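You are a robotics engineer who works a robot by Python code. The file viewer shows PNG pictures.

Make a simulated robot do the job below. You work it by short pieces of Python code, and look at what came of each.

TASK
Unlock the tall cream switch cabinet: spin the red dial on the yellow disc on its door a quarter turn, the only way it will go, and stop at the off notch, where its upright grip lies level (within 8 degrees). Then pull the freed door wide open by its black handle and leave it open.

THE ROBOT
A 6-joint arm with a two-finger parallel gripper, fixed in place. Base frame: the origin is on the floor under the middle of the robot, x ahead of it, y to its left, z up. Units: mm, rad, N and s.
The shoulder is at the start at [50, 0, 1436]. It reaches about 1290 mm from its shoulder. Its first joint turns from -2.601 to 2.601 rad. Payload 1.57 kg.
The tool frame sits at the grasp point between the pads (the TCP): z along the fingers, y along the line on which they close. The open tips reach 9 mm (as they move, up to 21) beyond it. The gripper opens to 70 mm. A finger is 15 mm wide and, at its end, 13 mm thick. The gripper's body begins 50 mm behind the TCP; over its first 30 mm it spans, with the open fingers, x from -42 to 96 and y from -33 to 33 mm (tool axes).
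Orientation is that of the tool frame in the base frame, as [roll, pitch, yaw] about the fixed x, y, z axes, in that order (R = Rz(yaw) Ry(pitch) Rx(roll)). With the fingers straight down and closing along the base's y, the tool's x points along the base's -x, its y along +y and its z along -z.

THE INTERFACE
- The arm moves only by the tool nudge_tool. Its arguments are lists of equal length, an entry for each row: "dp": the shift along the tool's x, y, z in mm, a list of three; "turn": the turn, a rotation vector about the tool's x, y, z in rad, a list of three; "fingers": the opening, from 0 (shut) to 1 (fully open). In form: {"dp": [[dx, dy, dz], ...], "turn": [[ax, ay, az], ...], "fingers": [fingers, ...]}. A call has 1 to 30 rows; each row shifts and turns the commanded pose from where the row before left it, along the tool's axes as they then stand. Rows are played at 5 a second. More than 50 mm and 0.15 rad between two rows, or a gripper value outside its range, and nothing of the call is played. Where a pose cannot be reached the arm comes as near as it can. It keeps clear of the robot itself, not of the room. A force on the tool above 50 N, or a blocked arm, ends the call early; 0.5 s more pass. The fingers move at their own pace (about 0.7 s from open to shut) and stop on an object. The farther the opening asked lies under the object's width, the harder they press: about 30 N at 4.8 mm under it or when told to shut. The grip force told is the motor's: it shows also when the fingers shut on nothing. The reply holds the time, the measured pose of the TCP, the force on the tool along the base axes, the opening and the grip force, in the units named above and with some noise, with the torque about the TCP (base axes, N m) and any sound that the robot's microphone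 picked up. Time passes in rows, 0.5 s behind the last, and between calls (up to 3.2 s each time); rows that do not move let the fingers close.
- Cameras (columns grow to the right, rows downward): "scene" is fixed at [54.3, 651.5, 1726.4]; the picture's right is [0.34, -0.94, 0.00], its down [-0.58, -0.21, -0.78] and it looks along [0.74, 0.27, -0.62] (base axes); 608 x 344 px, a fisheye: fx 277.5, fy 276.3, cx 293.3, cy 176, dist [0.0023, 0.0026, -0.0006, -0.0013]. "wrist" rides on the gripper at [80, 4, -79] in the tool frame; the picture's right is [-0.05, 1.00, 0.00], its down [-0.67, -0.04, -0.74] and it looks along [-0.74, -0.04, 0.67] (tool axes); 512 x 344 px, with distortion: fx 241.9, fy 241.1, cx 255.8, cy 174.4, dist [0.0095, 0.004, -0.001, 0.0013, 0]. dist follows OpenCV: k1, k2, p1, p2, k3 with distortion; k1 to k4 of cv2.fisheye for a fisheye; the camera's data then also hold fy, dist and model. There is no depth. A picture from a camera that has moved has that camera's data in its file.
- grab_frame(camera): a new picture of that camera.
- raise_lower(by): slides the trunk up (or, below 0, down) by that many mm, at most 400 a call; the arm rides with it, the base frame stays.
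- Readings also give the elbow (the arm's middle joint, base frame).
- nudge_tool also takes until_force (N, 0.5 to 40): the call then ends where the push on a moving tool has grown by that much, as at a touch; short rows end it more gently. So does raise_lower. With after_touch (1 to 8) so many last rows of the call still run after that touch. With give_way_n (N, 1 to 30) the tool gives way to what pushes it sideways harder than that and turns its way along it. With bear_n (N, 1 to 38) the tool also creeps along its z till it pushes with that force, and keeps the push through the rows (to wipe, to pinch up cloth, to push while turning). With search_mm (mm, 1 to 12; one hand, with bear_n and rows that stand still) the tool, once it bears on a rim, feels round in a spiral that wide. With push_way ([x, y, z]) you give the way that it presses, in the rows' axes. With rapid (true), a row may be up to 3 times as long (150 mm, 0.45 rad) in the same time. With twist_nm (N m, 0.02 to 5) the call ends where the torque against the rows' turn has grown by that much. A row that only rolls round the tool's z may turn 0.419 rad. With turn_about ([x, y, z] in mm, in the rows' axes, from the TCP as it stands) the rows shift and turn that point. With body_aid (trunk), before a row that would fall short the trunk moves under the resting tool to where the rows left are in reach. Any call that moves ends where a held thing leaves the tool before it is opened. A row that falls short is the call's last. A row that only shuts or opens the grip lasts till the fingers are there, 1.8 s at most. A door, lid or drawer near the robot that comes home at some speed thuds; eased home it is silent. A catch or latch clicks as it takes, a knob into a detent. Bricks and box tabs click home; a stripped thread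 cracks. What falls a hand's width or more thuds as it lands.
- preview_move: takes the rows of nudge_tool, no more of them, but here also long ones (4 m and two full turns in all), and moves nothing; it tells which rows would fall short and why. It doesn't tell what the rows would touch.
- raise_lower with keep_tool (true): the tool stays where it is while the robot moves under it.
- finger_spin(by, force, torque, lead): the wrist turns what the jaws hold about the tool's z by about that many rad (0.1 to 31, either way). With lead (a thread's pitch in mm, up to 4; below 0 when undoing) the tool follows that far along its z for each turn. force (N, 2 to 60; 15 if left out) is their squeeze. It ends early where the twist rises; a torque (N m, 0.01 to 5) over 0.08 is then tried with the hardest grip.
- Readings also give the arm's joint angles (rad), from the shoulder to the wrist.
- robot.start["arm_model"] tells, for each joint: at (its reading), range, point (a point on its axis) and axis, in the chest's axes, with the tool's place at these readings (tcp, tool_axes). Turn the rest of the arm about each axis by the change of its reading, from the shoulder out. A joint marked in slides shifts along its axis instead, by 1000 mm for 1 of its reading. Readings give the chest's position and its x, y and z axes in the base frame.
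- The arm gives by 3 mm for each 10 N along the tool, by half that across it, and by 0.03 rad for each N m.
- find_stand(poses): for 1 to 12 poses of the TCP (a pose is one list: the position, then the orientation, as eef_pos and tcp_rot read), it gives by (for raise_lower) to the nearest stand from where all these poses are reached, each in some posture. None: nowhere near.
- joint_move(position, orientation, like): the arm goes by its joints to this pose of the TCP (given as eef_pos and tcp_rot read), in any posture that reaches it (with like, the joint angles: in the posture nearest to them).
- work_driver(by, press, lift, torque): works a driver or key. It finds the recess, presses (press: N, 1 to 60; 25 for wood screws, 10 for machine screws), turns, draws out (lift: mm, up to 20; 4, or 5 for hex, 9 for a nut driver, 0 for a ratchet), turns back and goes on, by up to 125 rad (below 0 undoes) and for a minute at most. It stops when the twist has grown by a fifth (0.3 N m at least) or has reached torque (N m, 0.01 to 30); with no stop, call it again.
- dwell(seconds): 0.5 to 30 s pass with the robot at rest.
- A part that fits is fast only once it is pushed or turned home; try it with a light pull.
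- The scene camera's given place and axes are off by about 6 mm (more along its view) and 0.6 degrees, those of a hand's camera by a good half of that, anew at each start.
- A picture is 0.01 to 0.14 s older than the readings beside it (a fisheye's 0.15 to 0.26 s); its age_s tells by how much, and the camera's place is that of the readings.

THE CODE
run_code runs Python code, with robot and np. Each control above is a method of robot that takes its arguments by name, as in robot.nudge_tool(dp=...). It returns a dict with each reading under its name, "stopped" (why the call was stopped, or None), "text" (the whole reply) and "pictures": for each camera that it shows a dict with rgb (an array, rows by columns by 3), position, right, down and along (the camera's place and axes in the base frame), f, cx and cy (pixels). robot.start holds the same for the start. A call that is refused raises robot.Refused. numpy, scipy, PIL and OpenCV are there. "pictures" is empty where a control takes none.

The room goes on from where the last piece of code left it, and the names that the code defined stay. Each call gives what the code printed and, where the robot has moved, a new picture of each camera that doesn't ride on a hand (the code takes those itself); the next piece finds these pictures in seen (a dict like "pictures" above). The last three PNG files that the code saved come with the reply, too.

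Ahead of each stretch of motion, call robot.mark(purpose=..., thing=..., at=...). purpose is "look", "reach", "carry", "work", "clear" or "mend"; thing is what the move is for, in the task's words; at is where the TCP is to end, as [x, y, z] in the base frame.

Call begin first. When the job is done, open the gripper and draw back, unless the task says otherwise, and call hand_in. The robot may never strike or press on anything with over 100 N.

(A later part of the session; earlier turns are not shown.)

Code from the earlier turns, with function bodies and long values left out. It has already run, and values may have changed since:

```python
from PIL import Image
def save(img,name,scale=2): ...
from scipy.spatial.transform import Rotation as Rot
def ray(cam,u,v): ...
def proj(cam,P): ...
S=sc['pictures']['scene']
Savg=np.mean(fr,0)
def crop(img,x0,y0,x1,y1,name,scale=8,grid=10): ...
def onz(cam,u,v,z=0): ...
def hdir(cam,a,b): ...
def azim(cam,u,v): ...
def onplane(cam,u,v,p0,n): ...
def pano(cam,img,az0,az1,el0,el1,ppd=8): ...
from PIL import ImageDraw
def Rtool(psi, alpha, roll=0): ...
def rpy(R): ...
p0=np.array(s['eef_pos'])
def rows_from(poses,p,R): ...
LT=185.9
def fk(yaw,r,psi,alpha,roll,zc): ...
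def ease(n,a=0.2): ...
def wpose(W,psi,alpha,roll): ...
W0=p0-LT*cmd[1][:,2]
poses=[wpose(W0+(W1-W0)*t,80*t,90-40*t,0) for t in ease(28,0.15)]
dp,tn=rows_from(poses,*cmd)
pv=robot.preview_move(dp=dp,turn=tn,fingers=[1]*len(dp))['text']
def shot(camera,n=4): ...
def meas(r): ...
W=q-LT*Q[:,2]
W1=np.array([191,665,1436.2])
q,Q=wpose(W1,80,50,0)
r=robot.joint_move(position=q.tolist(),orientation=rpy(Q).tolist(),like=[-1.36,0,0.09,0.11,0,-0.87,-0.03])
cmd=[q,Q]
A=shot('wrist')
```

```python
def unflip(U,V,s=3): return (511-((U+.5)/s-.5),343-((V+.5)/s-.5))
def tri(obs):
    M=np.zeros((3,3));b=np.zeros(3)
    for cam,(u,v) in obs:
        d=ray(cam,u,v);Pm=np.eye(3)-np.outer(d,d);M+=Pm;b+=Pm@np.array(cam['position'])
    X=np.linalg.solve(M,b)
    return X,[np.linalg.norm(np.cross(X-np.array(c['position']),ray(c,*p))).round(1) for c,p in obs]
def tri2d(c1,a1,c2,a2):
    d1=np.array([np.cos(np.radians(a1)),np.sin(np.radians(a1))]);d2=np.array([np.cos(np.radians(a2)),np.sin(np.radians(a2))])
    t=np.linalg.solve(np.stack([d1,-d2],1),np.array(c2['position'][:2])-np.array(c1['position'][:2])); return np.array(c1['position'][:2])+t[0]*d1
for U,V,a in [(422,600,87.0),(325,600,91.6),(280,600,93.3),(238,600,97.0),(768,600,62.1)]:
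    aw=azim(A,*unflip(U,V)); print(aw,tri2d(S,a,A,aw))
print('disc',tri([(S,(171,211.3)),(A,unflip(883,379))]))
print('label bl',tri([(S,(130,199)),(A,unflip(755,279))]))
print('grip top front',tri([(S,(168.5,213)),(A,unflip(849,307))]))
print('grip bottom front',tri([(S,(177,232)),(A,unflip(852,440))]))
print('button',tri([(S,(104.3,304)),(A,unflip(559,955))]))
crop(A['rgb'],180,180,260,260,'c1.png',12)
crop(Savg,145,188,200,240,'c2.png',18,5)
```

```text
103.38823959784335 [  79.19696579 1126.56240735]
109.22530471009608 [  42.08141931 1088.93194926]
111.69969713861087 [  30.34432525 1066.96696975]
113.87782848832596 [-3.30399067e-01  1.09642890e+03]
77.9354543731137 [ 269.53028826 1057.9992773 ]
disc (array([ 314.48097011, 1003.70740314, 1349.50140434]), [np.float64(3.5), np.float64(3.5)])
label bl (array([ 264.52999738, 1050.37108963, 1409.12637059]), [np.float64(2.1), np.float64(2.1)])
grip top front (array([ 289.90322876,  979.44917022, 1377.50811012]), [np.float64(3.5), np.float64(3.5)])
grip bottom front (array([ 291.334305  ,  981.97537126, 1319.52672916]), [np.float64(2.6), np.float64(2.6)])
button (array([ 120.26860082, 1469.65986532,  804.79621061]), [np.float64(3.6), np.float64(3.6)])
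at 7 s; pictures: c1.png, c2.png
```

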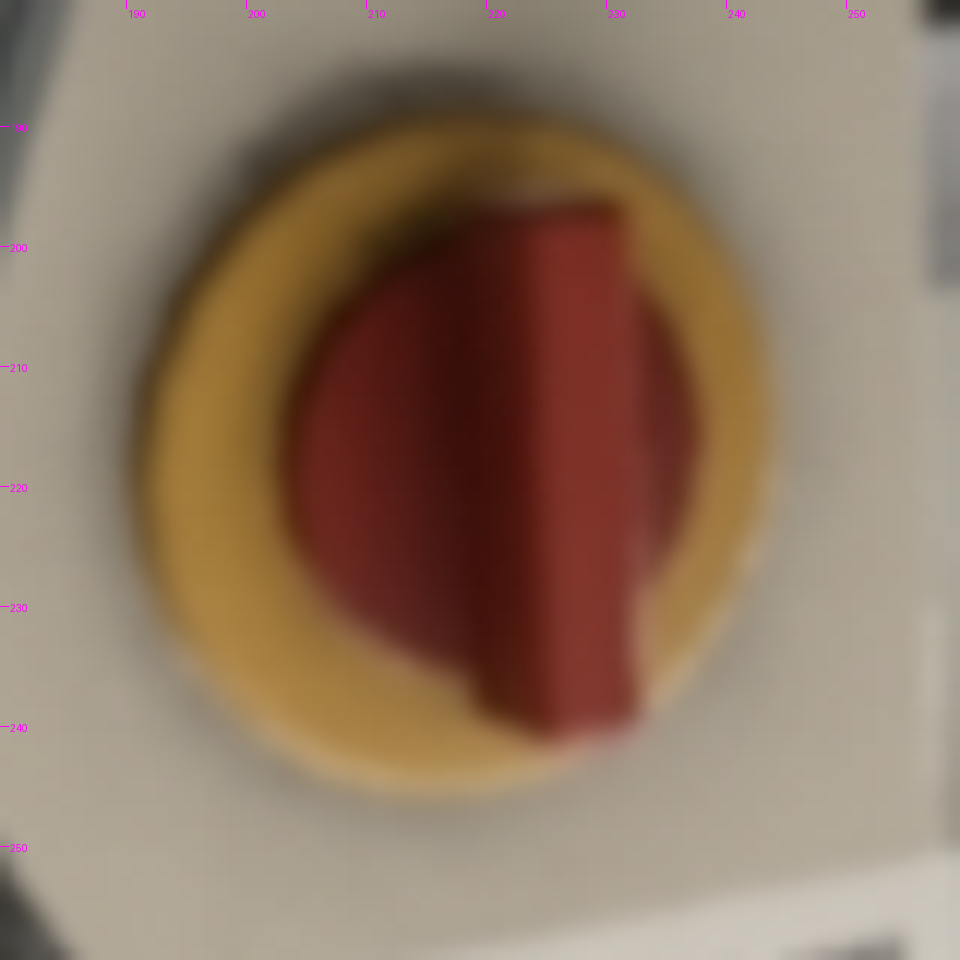

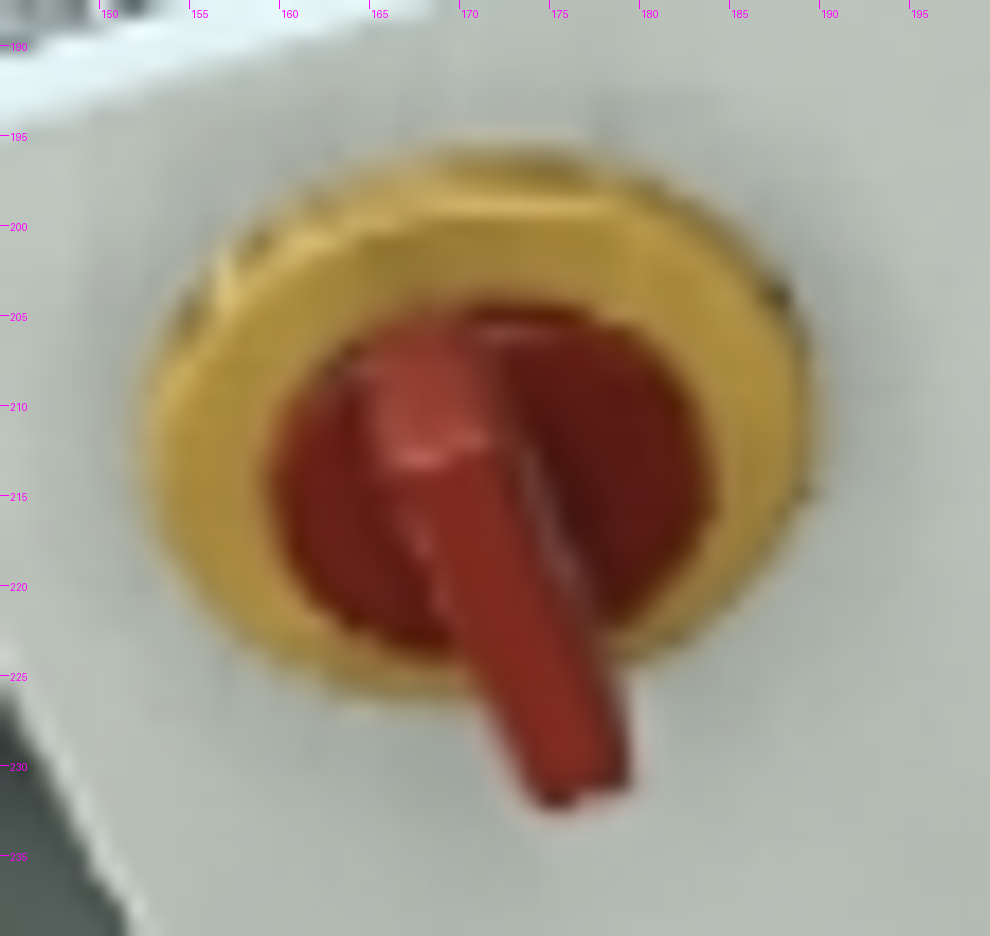

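```python
n_out=-np.array([np.cos(np.radians(45.2)),np.sin(np.radians(45.2)),0])
print(onplane(A,*unflip(883,379),[314.5,1003.7,1349],n_out), onplane(A,228,219,[290.6,980.7,1349],n_out))
robot.mark(purpose='reach',thing='red dial',at=[211,783,1206])
r=robot.raise_lower(by=-86); print(r['text'])
B=shot('wrist'); save(B['rgb'][::-1,::-1],'w1.png',3)
print({a:b for a,b in B.items() if a!='rgb'})
print(proj(B,[[314.5,1003.7,1349],[290.6,980.7,1349]]))
```

```text
[ 317.07511458 1001.14280065 1350.16781929] [ 292.79527897  978.51999372 1349.58211175]
time_s: 9.0
eef_pos: [211.6, 782.2, 1208.1]
tcp_rot: [3.141, 0.696, -1.744]
force: [-0.3, 0.2, -0.4]
moment: [0.02, -0.03, -0.01]
opening: 69.8
grip_force: 0.1
joint angles: [-1.361, 0.0, 0.08, 0.119, 0.03, -0.874, -0.047]
elbow: [168.2, 567.4, 1348.9]
trunk travel left (down, up): [-845.0, 125.0]
chest position: [-0.3, 0.3, 1350.6]
chest axes: [[1.0, 0.0, 0.0002], [0.0, 1.0, 0.0], [-0.0002, 0.0, 1.0]]
{'position': array([ 188.2,  673.2, 1218.3]), 'right': array([-0.9766,  0.2123,  0.0345]), 'down': array([0.041 , 0.0263, 0.9988]), 'along': array([ 0.2111,  0.9769, -0.0343]), 'f': 241.9, 'cx': 255.8, 'cy': 174.4, 'fy': 241.1, 'dist': array([ 0.0095,  0.004 , -0.001 ,  0.0013,  0.    ]), 'model': 'radial', 'age_s': 0.09}
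[[221.71275653 275.34296561]
 [232.82619338 282.91135628]]
at 9 s; pictures: scene, w1.png
```

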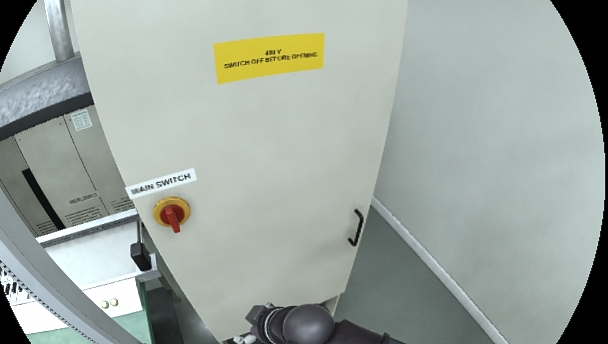

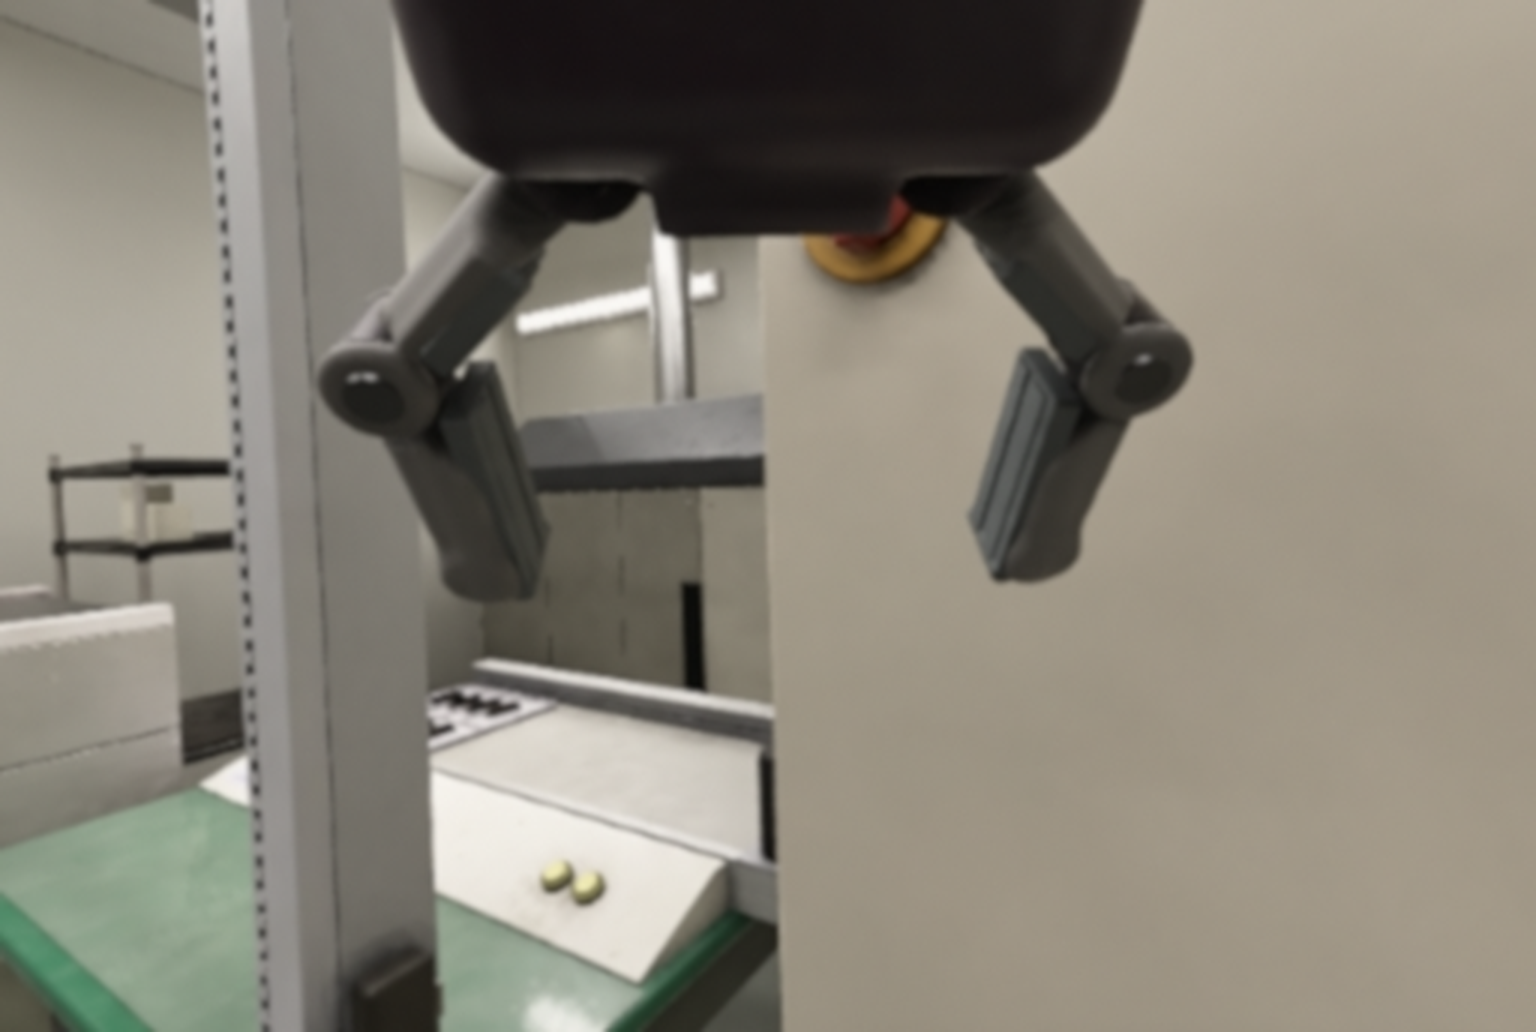

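```python
G=np.array([292.8,978.5,1350.3])
q=G+50*n_out; Q=Rtool(45.2,0,0)
def rpy(R):
    # robust at pitch = +-90 deg
    e=Rot.from_matrix(R).as_euler('xyz')
    assert np.abs(Rot.from_euler('xyz',e).as_matrix()-R).max()<1e-5
    return e
robot.mark(purpose='reach',thing='red dial',at=q.round().tolist())
r=robot.joint_move(position=q.tolist(),orientation=rpy(Q).tolist(),like=[-1.476,0,0.15,0.185,-1.57,-0.69,1.57]); print(r['text'])
cmd=[q,Q]
C=shot('wrist',6); save(C['rgb'][::-1,::-1],'w1.png',3)
print({a:b for a,b in C.items() if a!='rgb'})
print(proj(C,[[317,1001,1350],G,G+[0,0,29],G-[0,0,29]]))
print(meas(r))
```

```text
time_s: 12.5
eef_pos: [257.5, 943.0, 1350.4]
tcp_rot: [-2.532, 1.567, -1.748]
force: [0.4, -0.2, -0.3]
moment: [0.0, 0.02, 0.02]
opening: 69.8
grip_force: 0.1
joint angles: [-1.477, 0.0, 0.15, 0.185, -1.569, -0.691, 1.567]
elbow: [115.8, 713.1, 1349.1]
trunk travel left (down, up): [-845.0, 125.0]
chest position: [-0.3, 0.2, 1351.0]
chest axes: [[1.0, 0.0, 0.0001], [0.0, 1.0, 0.0001], [-0.0001, -0.0001, 1.0]]
{'position': array([ 198.6,  891.4, 1271.1]), 'right': array([-0.7065,  0.7058,  0.0521]), 'down': array([-0.502 , -0.5517,  0.666 ]), 'along': array([0.4989, 0.4444, 0.7441]), 'f': 241.9, 'cx': 255.8, 'cy': 174.4, 'fy': 241.1, 'dist': array([ 0.0095,  0.004 , -0.001 ,  0.0013,  0.    ]), 'model': 'radial', 'age_s': 0.122}
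[[252.67160112  76.57976508]
 [254.23483323 103.27574612]
 [256.62169828 140.61046034]
 [251.02311823  52.60624153]]
(array([ 257.5,  943. , 1350.4]), array([[-6.69206257e-04, -7.06118167e-01,  7.08093699e-01],
       [-3.73686913e-03,  7.08090679e-01,  7.06111624e-01],
       [-9.99992794e-01, -2.17351917e-03, -3.11252989e-03]]))
at 12 s; pictures: scene, w1.png
```

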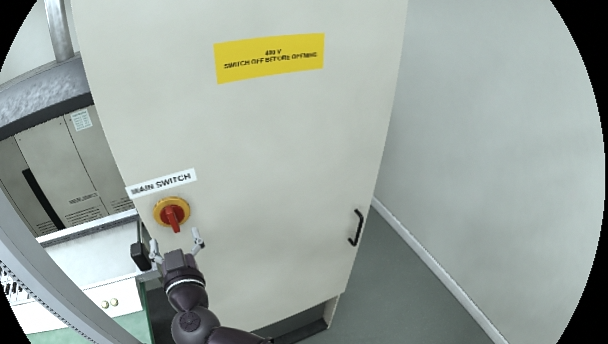

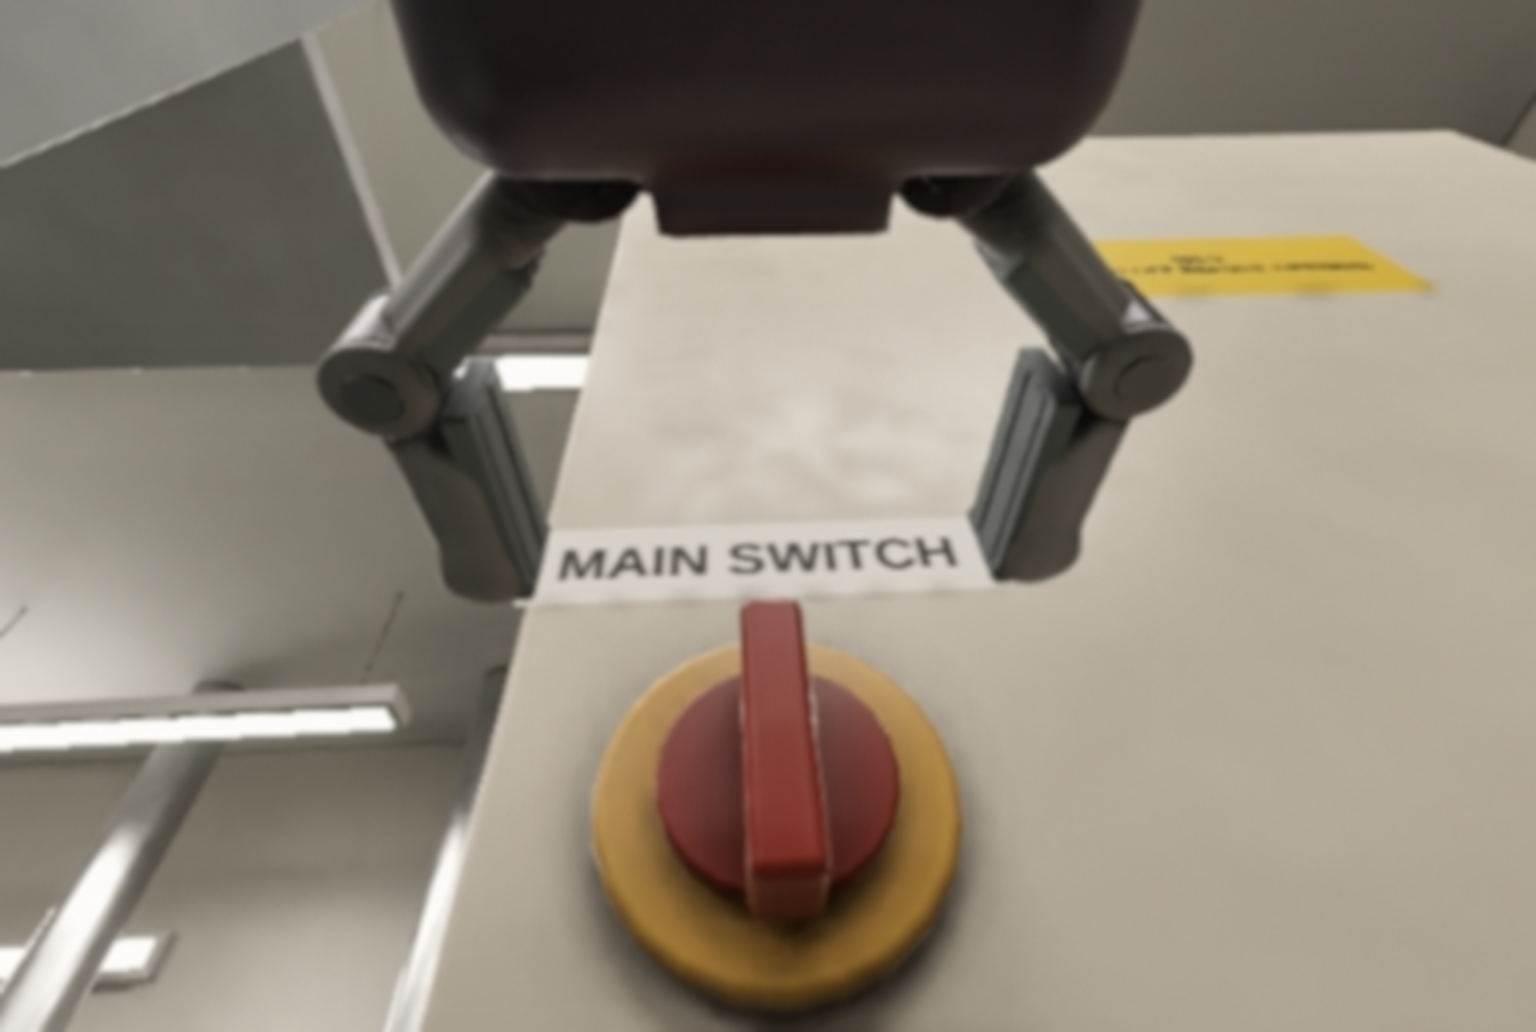

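```python
crop(C['rgb'],180,0,330,160,'c1.png',7)
crop(C['rgb'],100,130,220,260,'c2.png',8)
crop(C['rgb'],300,130,420,260,'c3.png',8)
```

```text
at 12 s; pictures: c1.png, c2.png, c3.png
```

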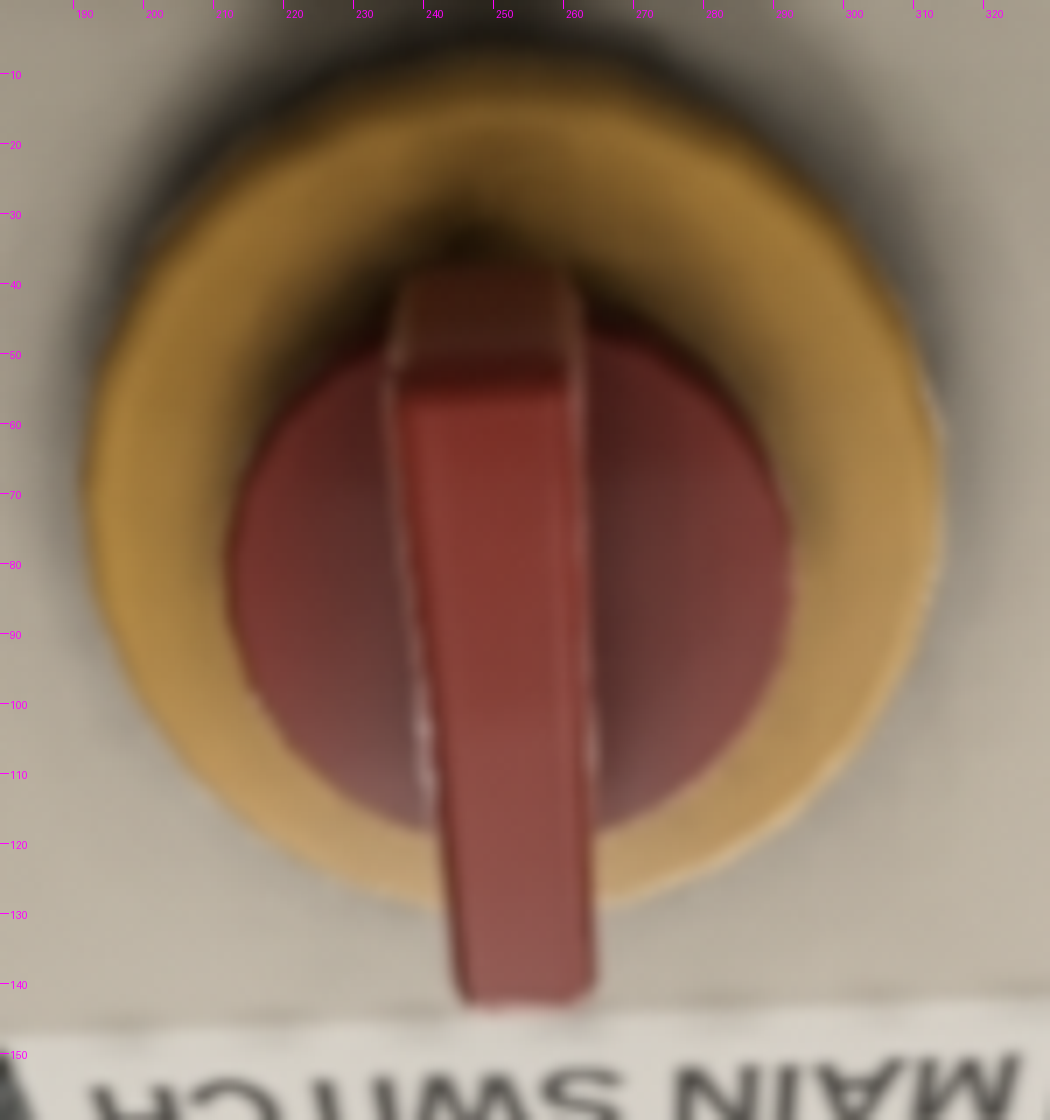

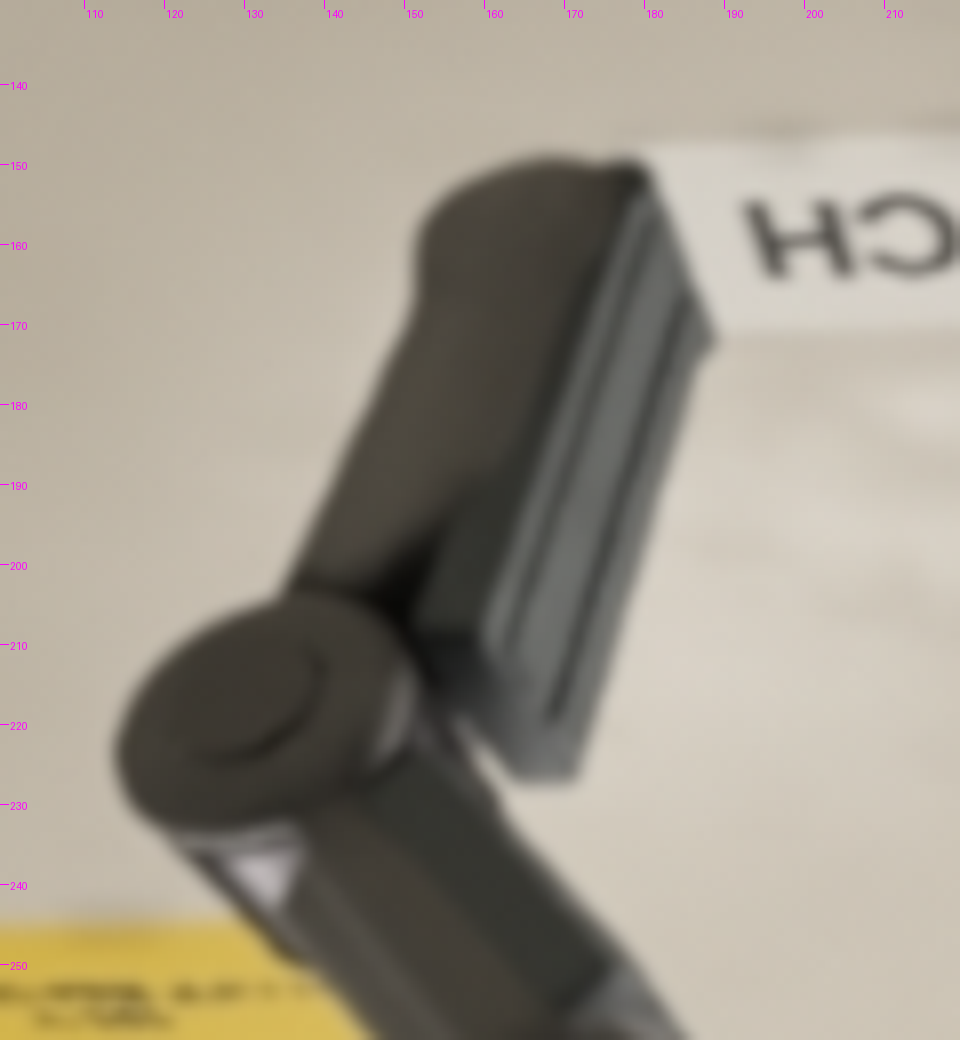

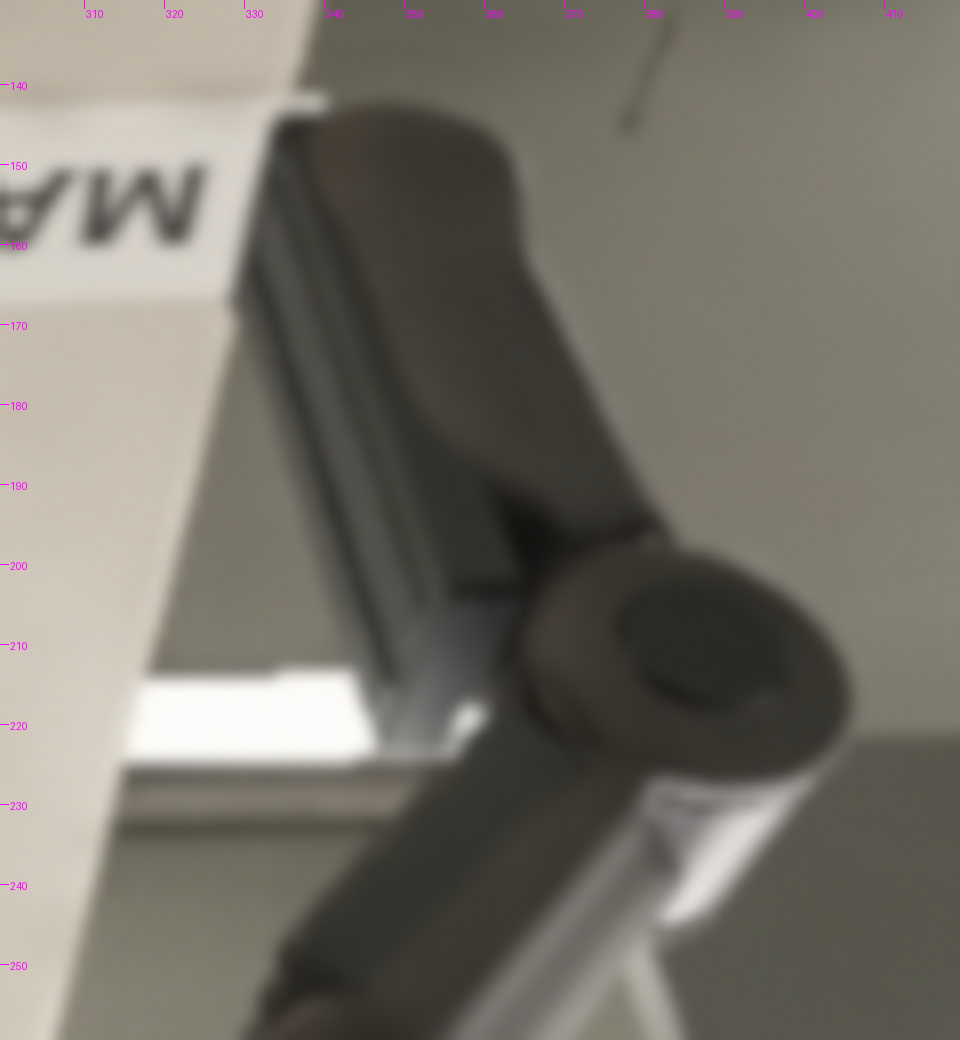

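```python
from scipy.optimize import least_squares
pC,RC=meas(r)
print(proj(C,[pC+RC@np.array(x) for x in [(7.5,-35,9),(-7.5,-35,9),(7.5,35,9),(-7.5,35,9)]]))
def adj(cam,d):
    M=np.stack([cam['right'],cam['down'],cam['along']],1); M2=M@Rot.from_rotvec(d[3:]).as_matrix()
    c=dict(cam); c['position']=np.array(cam['position'])+M@d[:3]; c['right'],c['down'],c['along']=M2.T; return c
def edge_pts(img,mask_fn,center,rmin,rmax,angs):
    from scipy.ndimage import map_coordinates
    F=mask_fn(img); out=[]
    for a in np.radians(angs):
        rr=np.arange(rmin,rmax,0.1); v=map_coordinates(F,[center[1]+rr*np.sin(a),center[0]+rr*np.cos(a)],order=3)
        g=np.convolve(np.gradient(v),np.ones(9)/9,'same'); i=np.argmin(g[5:-5])+5
        out.append((center[0]+rr[i]*np.cos(a),center[1]+rr[i]*np.sin(a)))
    return np.array(out)
red=lambda im:(im[...,0]-im[...,1])/(im[...,0]+im[...,1]+10)
yel=lambda im:(im[...,0]-im[...,2])/(im[...,0]+im[...,2]+10)
eC=edge_pts(C['rgb'],red,(252,82),30,50,list(range(-40,60,10))+list(range(120,220,10)))
yC=edge_pts(C['rgb'],yel,(252,70),52,70,list(range(0,70,10))+list(range(110,190,10)))
eA=edge_pts(A['rgb'],red,(220,217),12,23,list(range(-30,40,10))+list(range(110,250,15)))
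yA=edge_pts(A['rgb'],yel,(217,217),22,33,list(range(-60,50,15)))
eS=edge_pts(Savg,red,(171.5,214.5),7,16,list(range(-20,40,10))+list(range(110,190,10)))
yS=edge_pts(Savg,yel,(171,211.5),12,22,list(range(0,40,10))+list(range(100,190,10)))
zup=np.array([0,0,1.])
def unpack(x):
    dw,ds=x[:6],x[6:12]; c=x[12:15]; ang=x[15]; n=-np.array([np.cos(ang),np.sin(ang),0]); t=np.array([np.sin(ang),-np.cos(ang),0])
    return dw,ds,c,n,t
def resid(x):
    dw,ds,c,n,t=unpack(x)
    hy,ry,hr,rr,hg,L=x[16:22]
    a,b,cc,ss=adj(A,dw),adj(B,dw),adj(C,dw),adj(S,ds)
    R=[dw[:3]/2.2,dw[3:]/np.radians(.25),ds[:3]/np.array([4,4,7]),ds[3:]/np.radians(.4)]
    def pt(cam,P,uv,sg=0.7): R.append((proj(cam,P)[0]-uv)/sg)
    def circ(cam,pts,h,rad,sg):
        P=np.array([onplane(cam,u,v,c+h*n,n) for u,v in pts]); R.append((np.linalg.norm(P-c-h*n,axis=1)-rad)/sg)
    circ(cc,eC,hr,rr,1.);circ(a,eA,hr,rr,2);circ(ss,eS,hr,rr,2.5);circ(cc,yC,hy,ry,1.);circ(a,yA,hy,ry,2);circ(ss,yS,hy,ry,2.5)
    top=c+hg*n+L*zup; bot=c+hg*n-L*zup
    pt(cc,top,(254.5,143.3));pt(cc,bot,(248.6,54),1.);pt(a,top,(228.8,241.3));pt(a,bot,(227.3,196.7));pt(ss,top,(168.5,212.6));pt(ss,bot,(177,232))
    pt(cc,c+x[22]*n-L*zup,(248.8,37),1.)
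    for P,uv in zip([(7.5,-35,9),(-7.5,-35,9),(7.5,35,9),(-7.5,35,9)],[(180.3,149.5),(189.3,171.8),(333.7,144),(328,167)]): pt(cc,pC+RC@np.array(P),uv,2.5)
    D=lambda i: c+x[i]*t+x[i+1]*zup
    pt(cc,D(23),(340.5,141.3),1);pt(a,D(23),unflip(755,279),1);pt(ss,D(23),(130,199),1)
    pt(cc,D(25),unflip(1350,235),1);pt(ss,D(25),(324.3,32))
    pt(cc,D(27),unflip(1437,289),1);pt(ss,D(27),(322.5,67.9))
    pt(ss,c+x[29]*t+x[26]*zup,(212.6,43.2));pt(ss,c+x[29]*t+x[28]*zup,(217,83.7));R.append([(x[25]-x[27])/1])
    pt(a,x[30:33],unflip(559,955));pt(b,x[30:33],unflip(556,876));pt(ss,x[30:33],(104.3,304))
    # door edges
    for cam,uv in [(a,unflip(768,600)),(a,unflip(783,1020)),(b,unflip(768,600)),(cc,unflip(620,230)),(cc,unflip(428,1020)),(ss,(115,162)),(ss,(71.5,0)),(ss,(157.5,249))]:
        R.append([((onplane(cam,*uv,c,n)-c)@t-x[33])/2.5])
    for cam,uv in [(cc,unflip(1453,130)),(cc,unflip(1535,160)),(ss,(370,204)),(ss,(407.5,0)),(ss,(344.3,291))]:
        R.append([((onplane(cam,*uv,c,n)-c)@t-x[34])/4])
    return np.concatenate(R)
x0=np.r_[np.zeros(12),320,1005,1350,np.radians(45.2),6,40,15,25,38,29,15,-70,60,350,300,350,230,150,120,1470,805,-65,520]
sol=least_squares(resid,x0,x_scale='jac'); x=sol.x
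cov=np.linalg.inv(sol.jac.T@sol.jac); sd=np.sqrt(np.diag(cov))
np.set_printoptions(suppress=True,precision=3,linewidth=150)
print('cost',2*sol.cost,len(sol.fun)); print(x); print(sd); print(np.degrees(x[15]))
dw,ds,cD,nD,tD=unpack(x)
print('grip front',cD+x[20]*nD,'in tool',RC.T@(cD+x[20]*nD-pC),'hub',RC.T@(cD+x[18]*nD-pC))
print(sol.fun.round(1))
```

```text
[[177.84520169 141.07633402]
 [186.47613574 163.41340276]
 [329.36556969 134.42357156]
 [324.16568739 157.91395189]]
cost 94.03101817482926 159
[  -1.396   -3.941    0.445    0.001    0.      -0.003    5.909    1.391    2.875   -0.006    0.003   -0.005  314.679  996.709 1344.754    0.784
    1.311   39.581   10.95    25.154   32.793   28.286   10.471  -68.981   57.701  327.84   300.997  327.336  233.68   133.752  121.658 1444.363
  813.095  -65.425  528.453]
[0.661 0.674 1.03  0.003 0.002 0.003 2.424 1.98  4.836 0.004 0.004 0.003 1.202 1.16  0.828 0.005 1.715 0.735 1.393 0.318 1.355 0.403 2.23  1.044
 1.221 3.55  3.037 3.525 2.409 1.604 2.691 9.685 7.718 1.259 7.064]
44.932444448457986
grip front [ 291.464  973.548 1344.754] in tool [ 5.509 -2.339 45.637] hub [ 5.441 -2.335 67.48 ]
[-0.6 -1.8  0.2  0.2  0.1 -0.7  1.5  0.3  0.4 -0.8  0.4 -0.7  0.7  0.5  0.1  0.2 -0.3 -0.2 -0.2 -0.3 -0.4 -0.4 -0.1  0.   0.  -0.5 -0.1 -0.1 -0.2
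 -0.2 -0.   0.  -0.2 -0.2 -0.  -0.1 -0.4 -0.2 -0.  -0.8 -0.8 -0.2  0.2  0.3  0.4  0.5  0.5  0.4  0.3 -0.8 -0.8 -0.3  0.1  0.4  0.5  1.1  1.2  1.1
  0.9  0.7  0.3 -0.3 -0.3 -0.3 -0.1  0.7  0.7 -0.   0.3  0.5  1.6  1.4  0.9  0.7  0.3 -0.3 -0.4 -0.4  0.4  0.4  0.4  0.5  0.5  0.2  0.1  0.2 -0.3
  0.6 -3.  -2.3 -0.6 -0.8 -1.4 -2.  -2.9 -3.9  0.4 -0.3 -0.8 -0.1  0.9 -0.5  0.2  0.3 -0.4  0.9  0.8  0.5 -2.3  0.3 -1.8  0.2  0.   0.1 -0.1 -0.2
 -0.3 -0.4 -0.3 -0.3 -0.4 -0.2  0.3  0.3 -1.1 -0.2 -0.9  0.7  0.3 -0.1  0.6 -0.9  0.  -0.2 -0.2 -0.  -0.1 -0.1 -0.4  0.5 -0.1 -0.   0.   0.  -0.
  0.1 -0.4  0.4 -0.  -0.5  0.7 -0.6  0.7 -0.4  0.1 -0.2  0.  -0.4  0.5]
at 12 s; pictures: none, as the robot has not moved
```

```python
S2=shot('scene',8)
ss=adj(S2,ds)
pts=[pC+RC@np.array(x_) for x_ in [(-7.5,-35,9),(7.5,-35,9),(-7.5,35,9),(7.5,35,9),(-7.5,-35,-22),(-7.5,35,-22)]]
uv=proj(ss,pts); print(uv); print(proj(S2,pts))
crop(S2['rgb'],140,215,215,285,'c1.png',14,5)
im=Image.open('c1.png'); d=ImageDraw.Draw(im)
for u,v in uv:
    X=(u-140+.5)*14;Y=(v-215+.5)*14; d.ellipse([X-3,Y-3,X+3,Y+3],outline=(255,0,0))
im.save('c1.png')
```

```text
[[190.262 225.326]
 [192.316 230.682]
 [154.526 235.734]
 [157.277 240.915]
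 [193.26  237.692]
 [155.994 248.581]]
[[194.905 227.924]
 [196.911 233.238]
 [159.177 238.473]
 [161.885 243.613]
 [198.118 240.254]
 [160.861 251.302]]
at 12 s; pictures: c1.png
```

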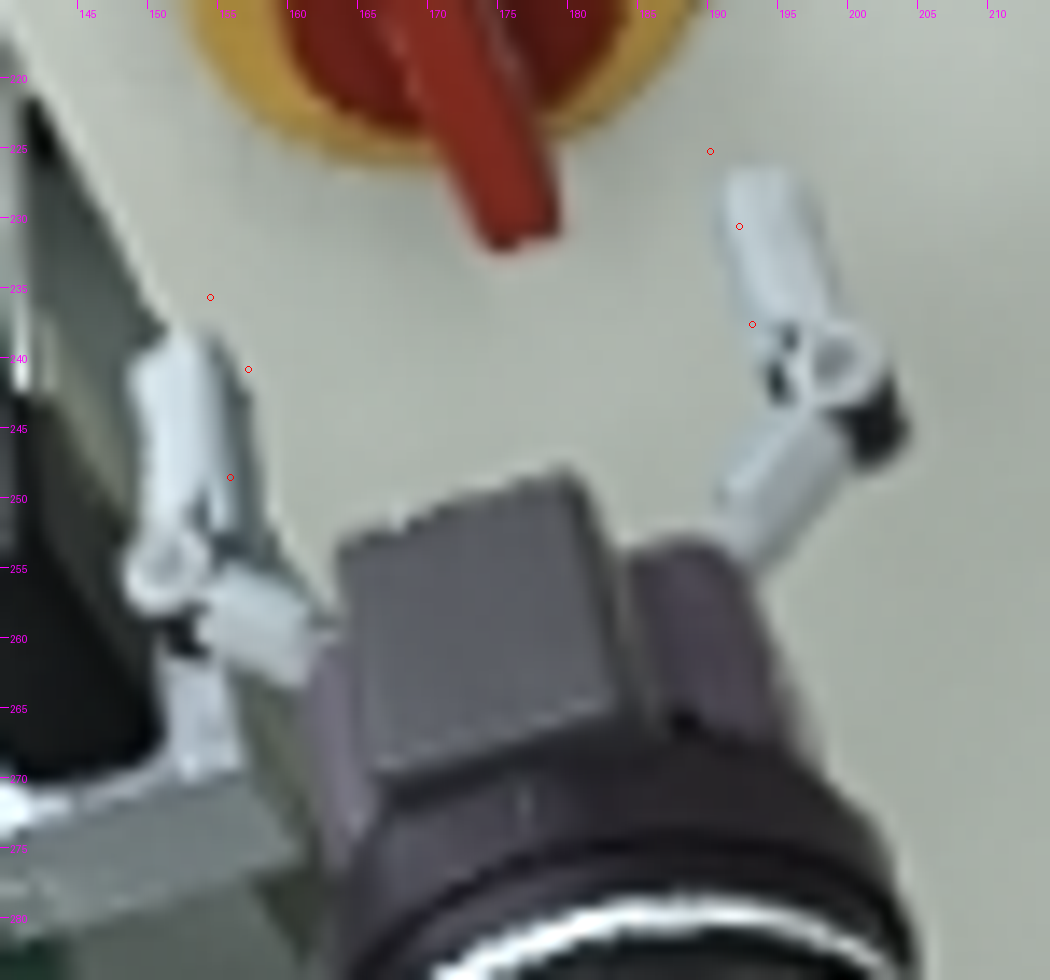

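```python
def resid2(x):
    base=resid(x[:35]); zt,hw=x[35],x[36]
    dw,ds,c,n,t=unpack(x); cc=adj(C,dw); ss=adj(S,ds)
    # drop the old finger terms
    k=12+len(eC)+len(eA)+len(eS)+len(yC)+len(yA)+len(yS)+14
    base=np.r_[base[:k],base[k+8:]]
    R=[base,[(zt-8)/3,(hw-7.3)/.5]]
    for P,uv in zip([(hw,-35,zt),(-hw,-35,zt),(hw,35,zt),(-hw,35,zt)],[(180.3,149.5),(189.3,171.8),(333.7,144),(328,167)]): R.append((proj(cc,pC+RC@np.array(P))[0]-uv)/1.0)
    for P,uv in zip([(-hw,-35,zt),(-hw,35,zt),(hw,35,zt)],[(191,227),(155,238),(157.5,242.8)]): R.append((proj(ss,pC+RC@np.array(P))[0]-uv)/.6)
    return np.concatenate(R)
sol=least_squares(resid2,np.r_[x[:35],8,7.3],x_scale='jac',loss='soft_l1'); x2=sol.x
sd=np.sqrt(np.diag(np.linalg.inv(sol.jac.T@sol.jac)))
print('cost',2*sol.cost); print(x2); print(sd); print(np.degrees(x2[15]), sol.fun[-16:].round(1))
dw,ds,cD,nD,tD=unpack(x2)
print('grip front',cD+x2[20]*nD,'in tool',RC.T@(cD+x2[20]*nD-pC),'hub',RC.T@(cD+x2[18]*nD-pC))
cc=adj(C,dw)
print('grip width',np.linalg.norm(onplane(cc,238,80,cD+x2[20]*nD,nD)-onplane(cc,263.5,79,cD+x2[20]*nD,nD)))
```

```text
cost 60.605504043393395
[  -1.572   -2.561   -0.146    0.       0.      -0.003    6.802   -0.218   -0.31    -0.005    0.004   -0.003  315.055  996.7   1346.239    0.782
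    2.36    39.637   10.754   25.402   32.654   28.621   10.336  -69.677   58.209  329.687  302.786  329.255  235.075  134.726  121.713 1447.704
  812.618  -65.755  530.151    6.614    7.495]
[0.432 1.006 0.83  0.003 0.003 0.003 3.    2.04  4.652 0.004 0.005 0.004 1.271 1.201 0.668 0.006 2.163 0.772 1.633 0.307 1.66  0.403 2.454 1.087
 1.485 3.558 3.176 3.52  2.579 1.662 2.938 9.989 7.782 1.404 7.062 1.054 0.279]
44.78910961753054 [-0.5  0.4 -0.1  0.4 -0.6 -0.1  0.1 -0.1  0.1 -0.2 -0.8  0.3 -0.1 -0.6  0.3 -0.1]
grip front [ 291.88   973.695 1346.239] in tool [ 4.024 -2.533 46.031] hub [ 3.956 -2.583 67.932]
grip width 13.4271656961429
at 12 s; pictures: none, as the robot has not moved
```

```python
Wz=cmd[0][2]-LT*cmd[1][2,2]
tgt=cD+(x2[18]+24.0)*nD
al=np.degrees(np.arcsin((Wz+0.4-cD[2])/(LT+10)))
Qt=Rtool(45.0,al,0); Wt=tgt-LT*Qt[:,2]; Wt[2]=Wz
Wc=cmd[0]-LT*cmd[1][:,2]
print(al,Wc,Wt,Wt+LT*Qt[:,2])
ts=ease(9,0.25)
poses=[wpose(Wc+(Wt-Wc)*t,45.2-0.2*t,al*min(1,t*1.5),0) for t in ts]
dp,tn=rows_from(poses,*cmd)
fg=[0.85,0.7,0.6,0.5,0.45,0.45,0.45,0.45,0.45]
pv=robot.preview_move(dp=dp,turn=tn,fingers=fg)['text']; print(pv); assert 'every row' in pv
robot.mark(purpose='reach',thing='red dial',at=poses[-1][0].round().tolist())
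r=robot.nudge_tool(dp=dp,turn=tn,fingers=fg,until_force=8); print(r['text']); cmd=list(poses[-1]); print(cmd[0])
D=shot('wrist',5); save(D['rgb'][::-1,::-1],'w1.png',3)
S3=shot('scene',6); crop(S3['rgb'],130,180,220,270,'c1.png',10)
```

```text
1.3049499113493168 [ 126.577  811.112 1350.3  ] [ 158.973  840.799 1350.3  ] [ 290.39   972.216 1346.066]
every row is in reach
time_s: 14.9
eef_pos: [291.5, 972.2, 1346.0]
tcp_rot: [-3.093, 1.551, -2.308]
force: [-0.4, 0.3, -0.4]
moment: [-0.03, 0.02, -0.01]
opening: 30.6
grip_force: 0.1
joint angles: [-1.442, 0.0, 0.166, 0.201, -1.538, -0.656, 1.545]
elbow: [146.4, 740.4, 1348.5]
joints allow a turn about the tool's z of: [1.396, -4.538]
trunk travel left (down, up): [-845.0, 125.0]
chest position: [0.7, 0.3, 1349.2]
chest axes: [[1.0, 0.0, 0.0002], [0.0, 1.0, -0.0001], [-0.0002, 0.0001, 1.0]]
[ 290.39   972.216 1346.066]
at 15 s; pictures: scene, w1.png, c1.png
```

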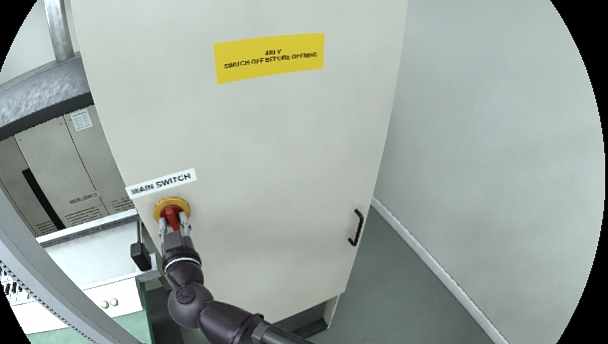

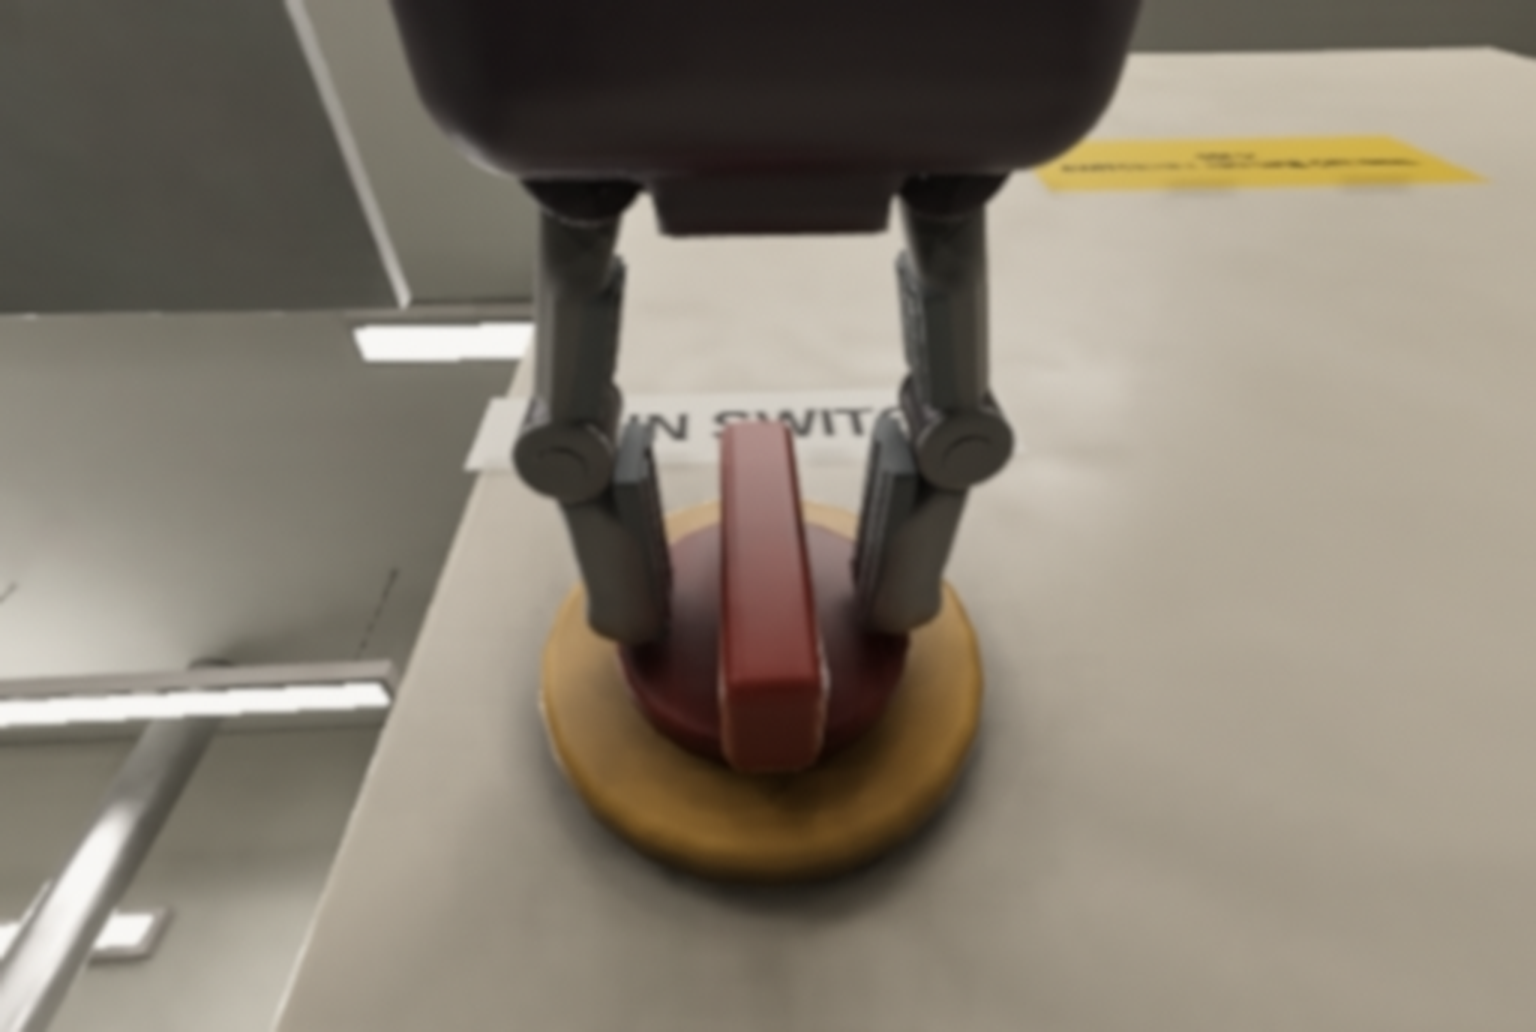

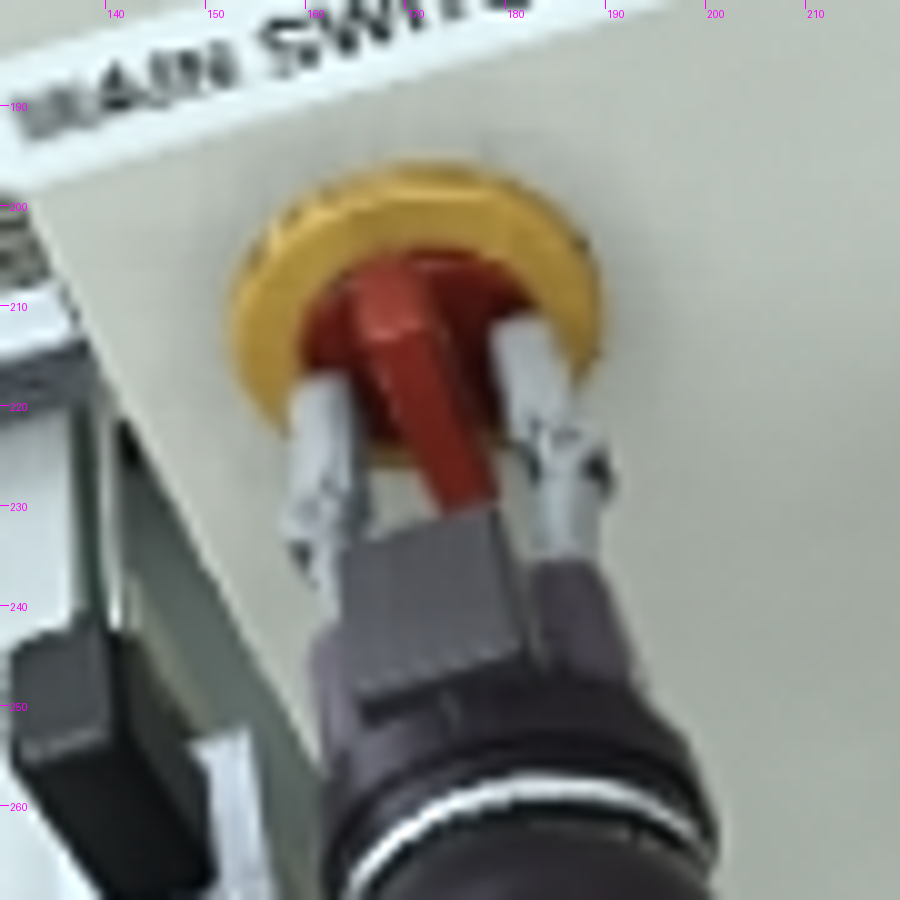

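```python
dD=adj(D,dw)
print('pred',proj(dD,[cD+x2[20]*nD+x2[21]*zup,cD+x2[20]*nD-x2[21]*zup]),'seen',unflip(757,423),unflip(772,688))
robot.mark(purpose='work',thing='red dial',at=cmd[0].round().tolist())
st=[0,0,0,0.015,0.015,0.02,0.025,0.03,0.04,0.06,0.08]+[0.1]*11+[0.07,0.05,0.03,0.02,0.016]
print(sum(st),len(st))
r=robot.nudge_tool(dp=[[0,0,0]]*len(st),turn=[[0,0,-a] for a in st],fingers=[0]*len(st),twist_nm=0.5); print(r['text'])
E=shot('wrist',3); save(E['rgb'][::-1,::-1],'w1.png',2)
S3=shot('scene',4); crop(S3['rgb'],130,180,220,270,'c1.png',10)
```

```text
pred [[259.081 201.814]
 [253.354 113.777]] seen (259.0, 202.33333333333334) (254.0, 114.0)
1.5710000000000002 27
time_s: 17.9
eef_pos: [291.0, 972.3, 1345.9]
tcp_rot: [-1.965, 1.517, -1.182]
force: [0.6, -0.1, 2.1]
moment: [0.14, 0.29, -0.01]
opening: 13.9
grip_force: 29.3
joint angles: [-1.442, 0.0, 0.166, 0.201, -1.536, -0.658, 1.494]
elbow: [145.1, 743.7, 1346.3]
joints allow a turn about the tool's z of: [1.396, -4.363]
trunk travel left (down, up): [-844.0, 126.0]
chest position: [0.7, 0.1, 1349.2]
chest axes: [[1.0, 0.0, 0.0002], [0.0, 1.0, 0.0001], [-0.0002, -0.0001, 1.0]]
stopped in row 8: the torque grew by the amount asked; the commanded pose is now the measured one
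at 18 s; pictures: scene, w1.png, c1.png
```

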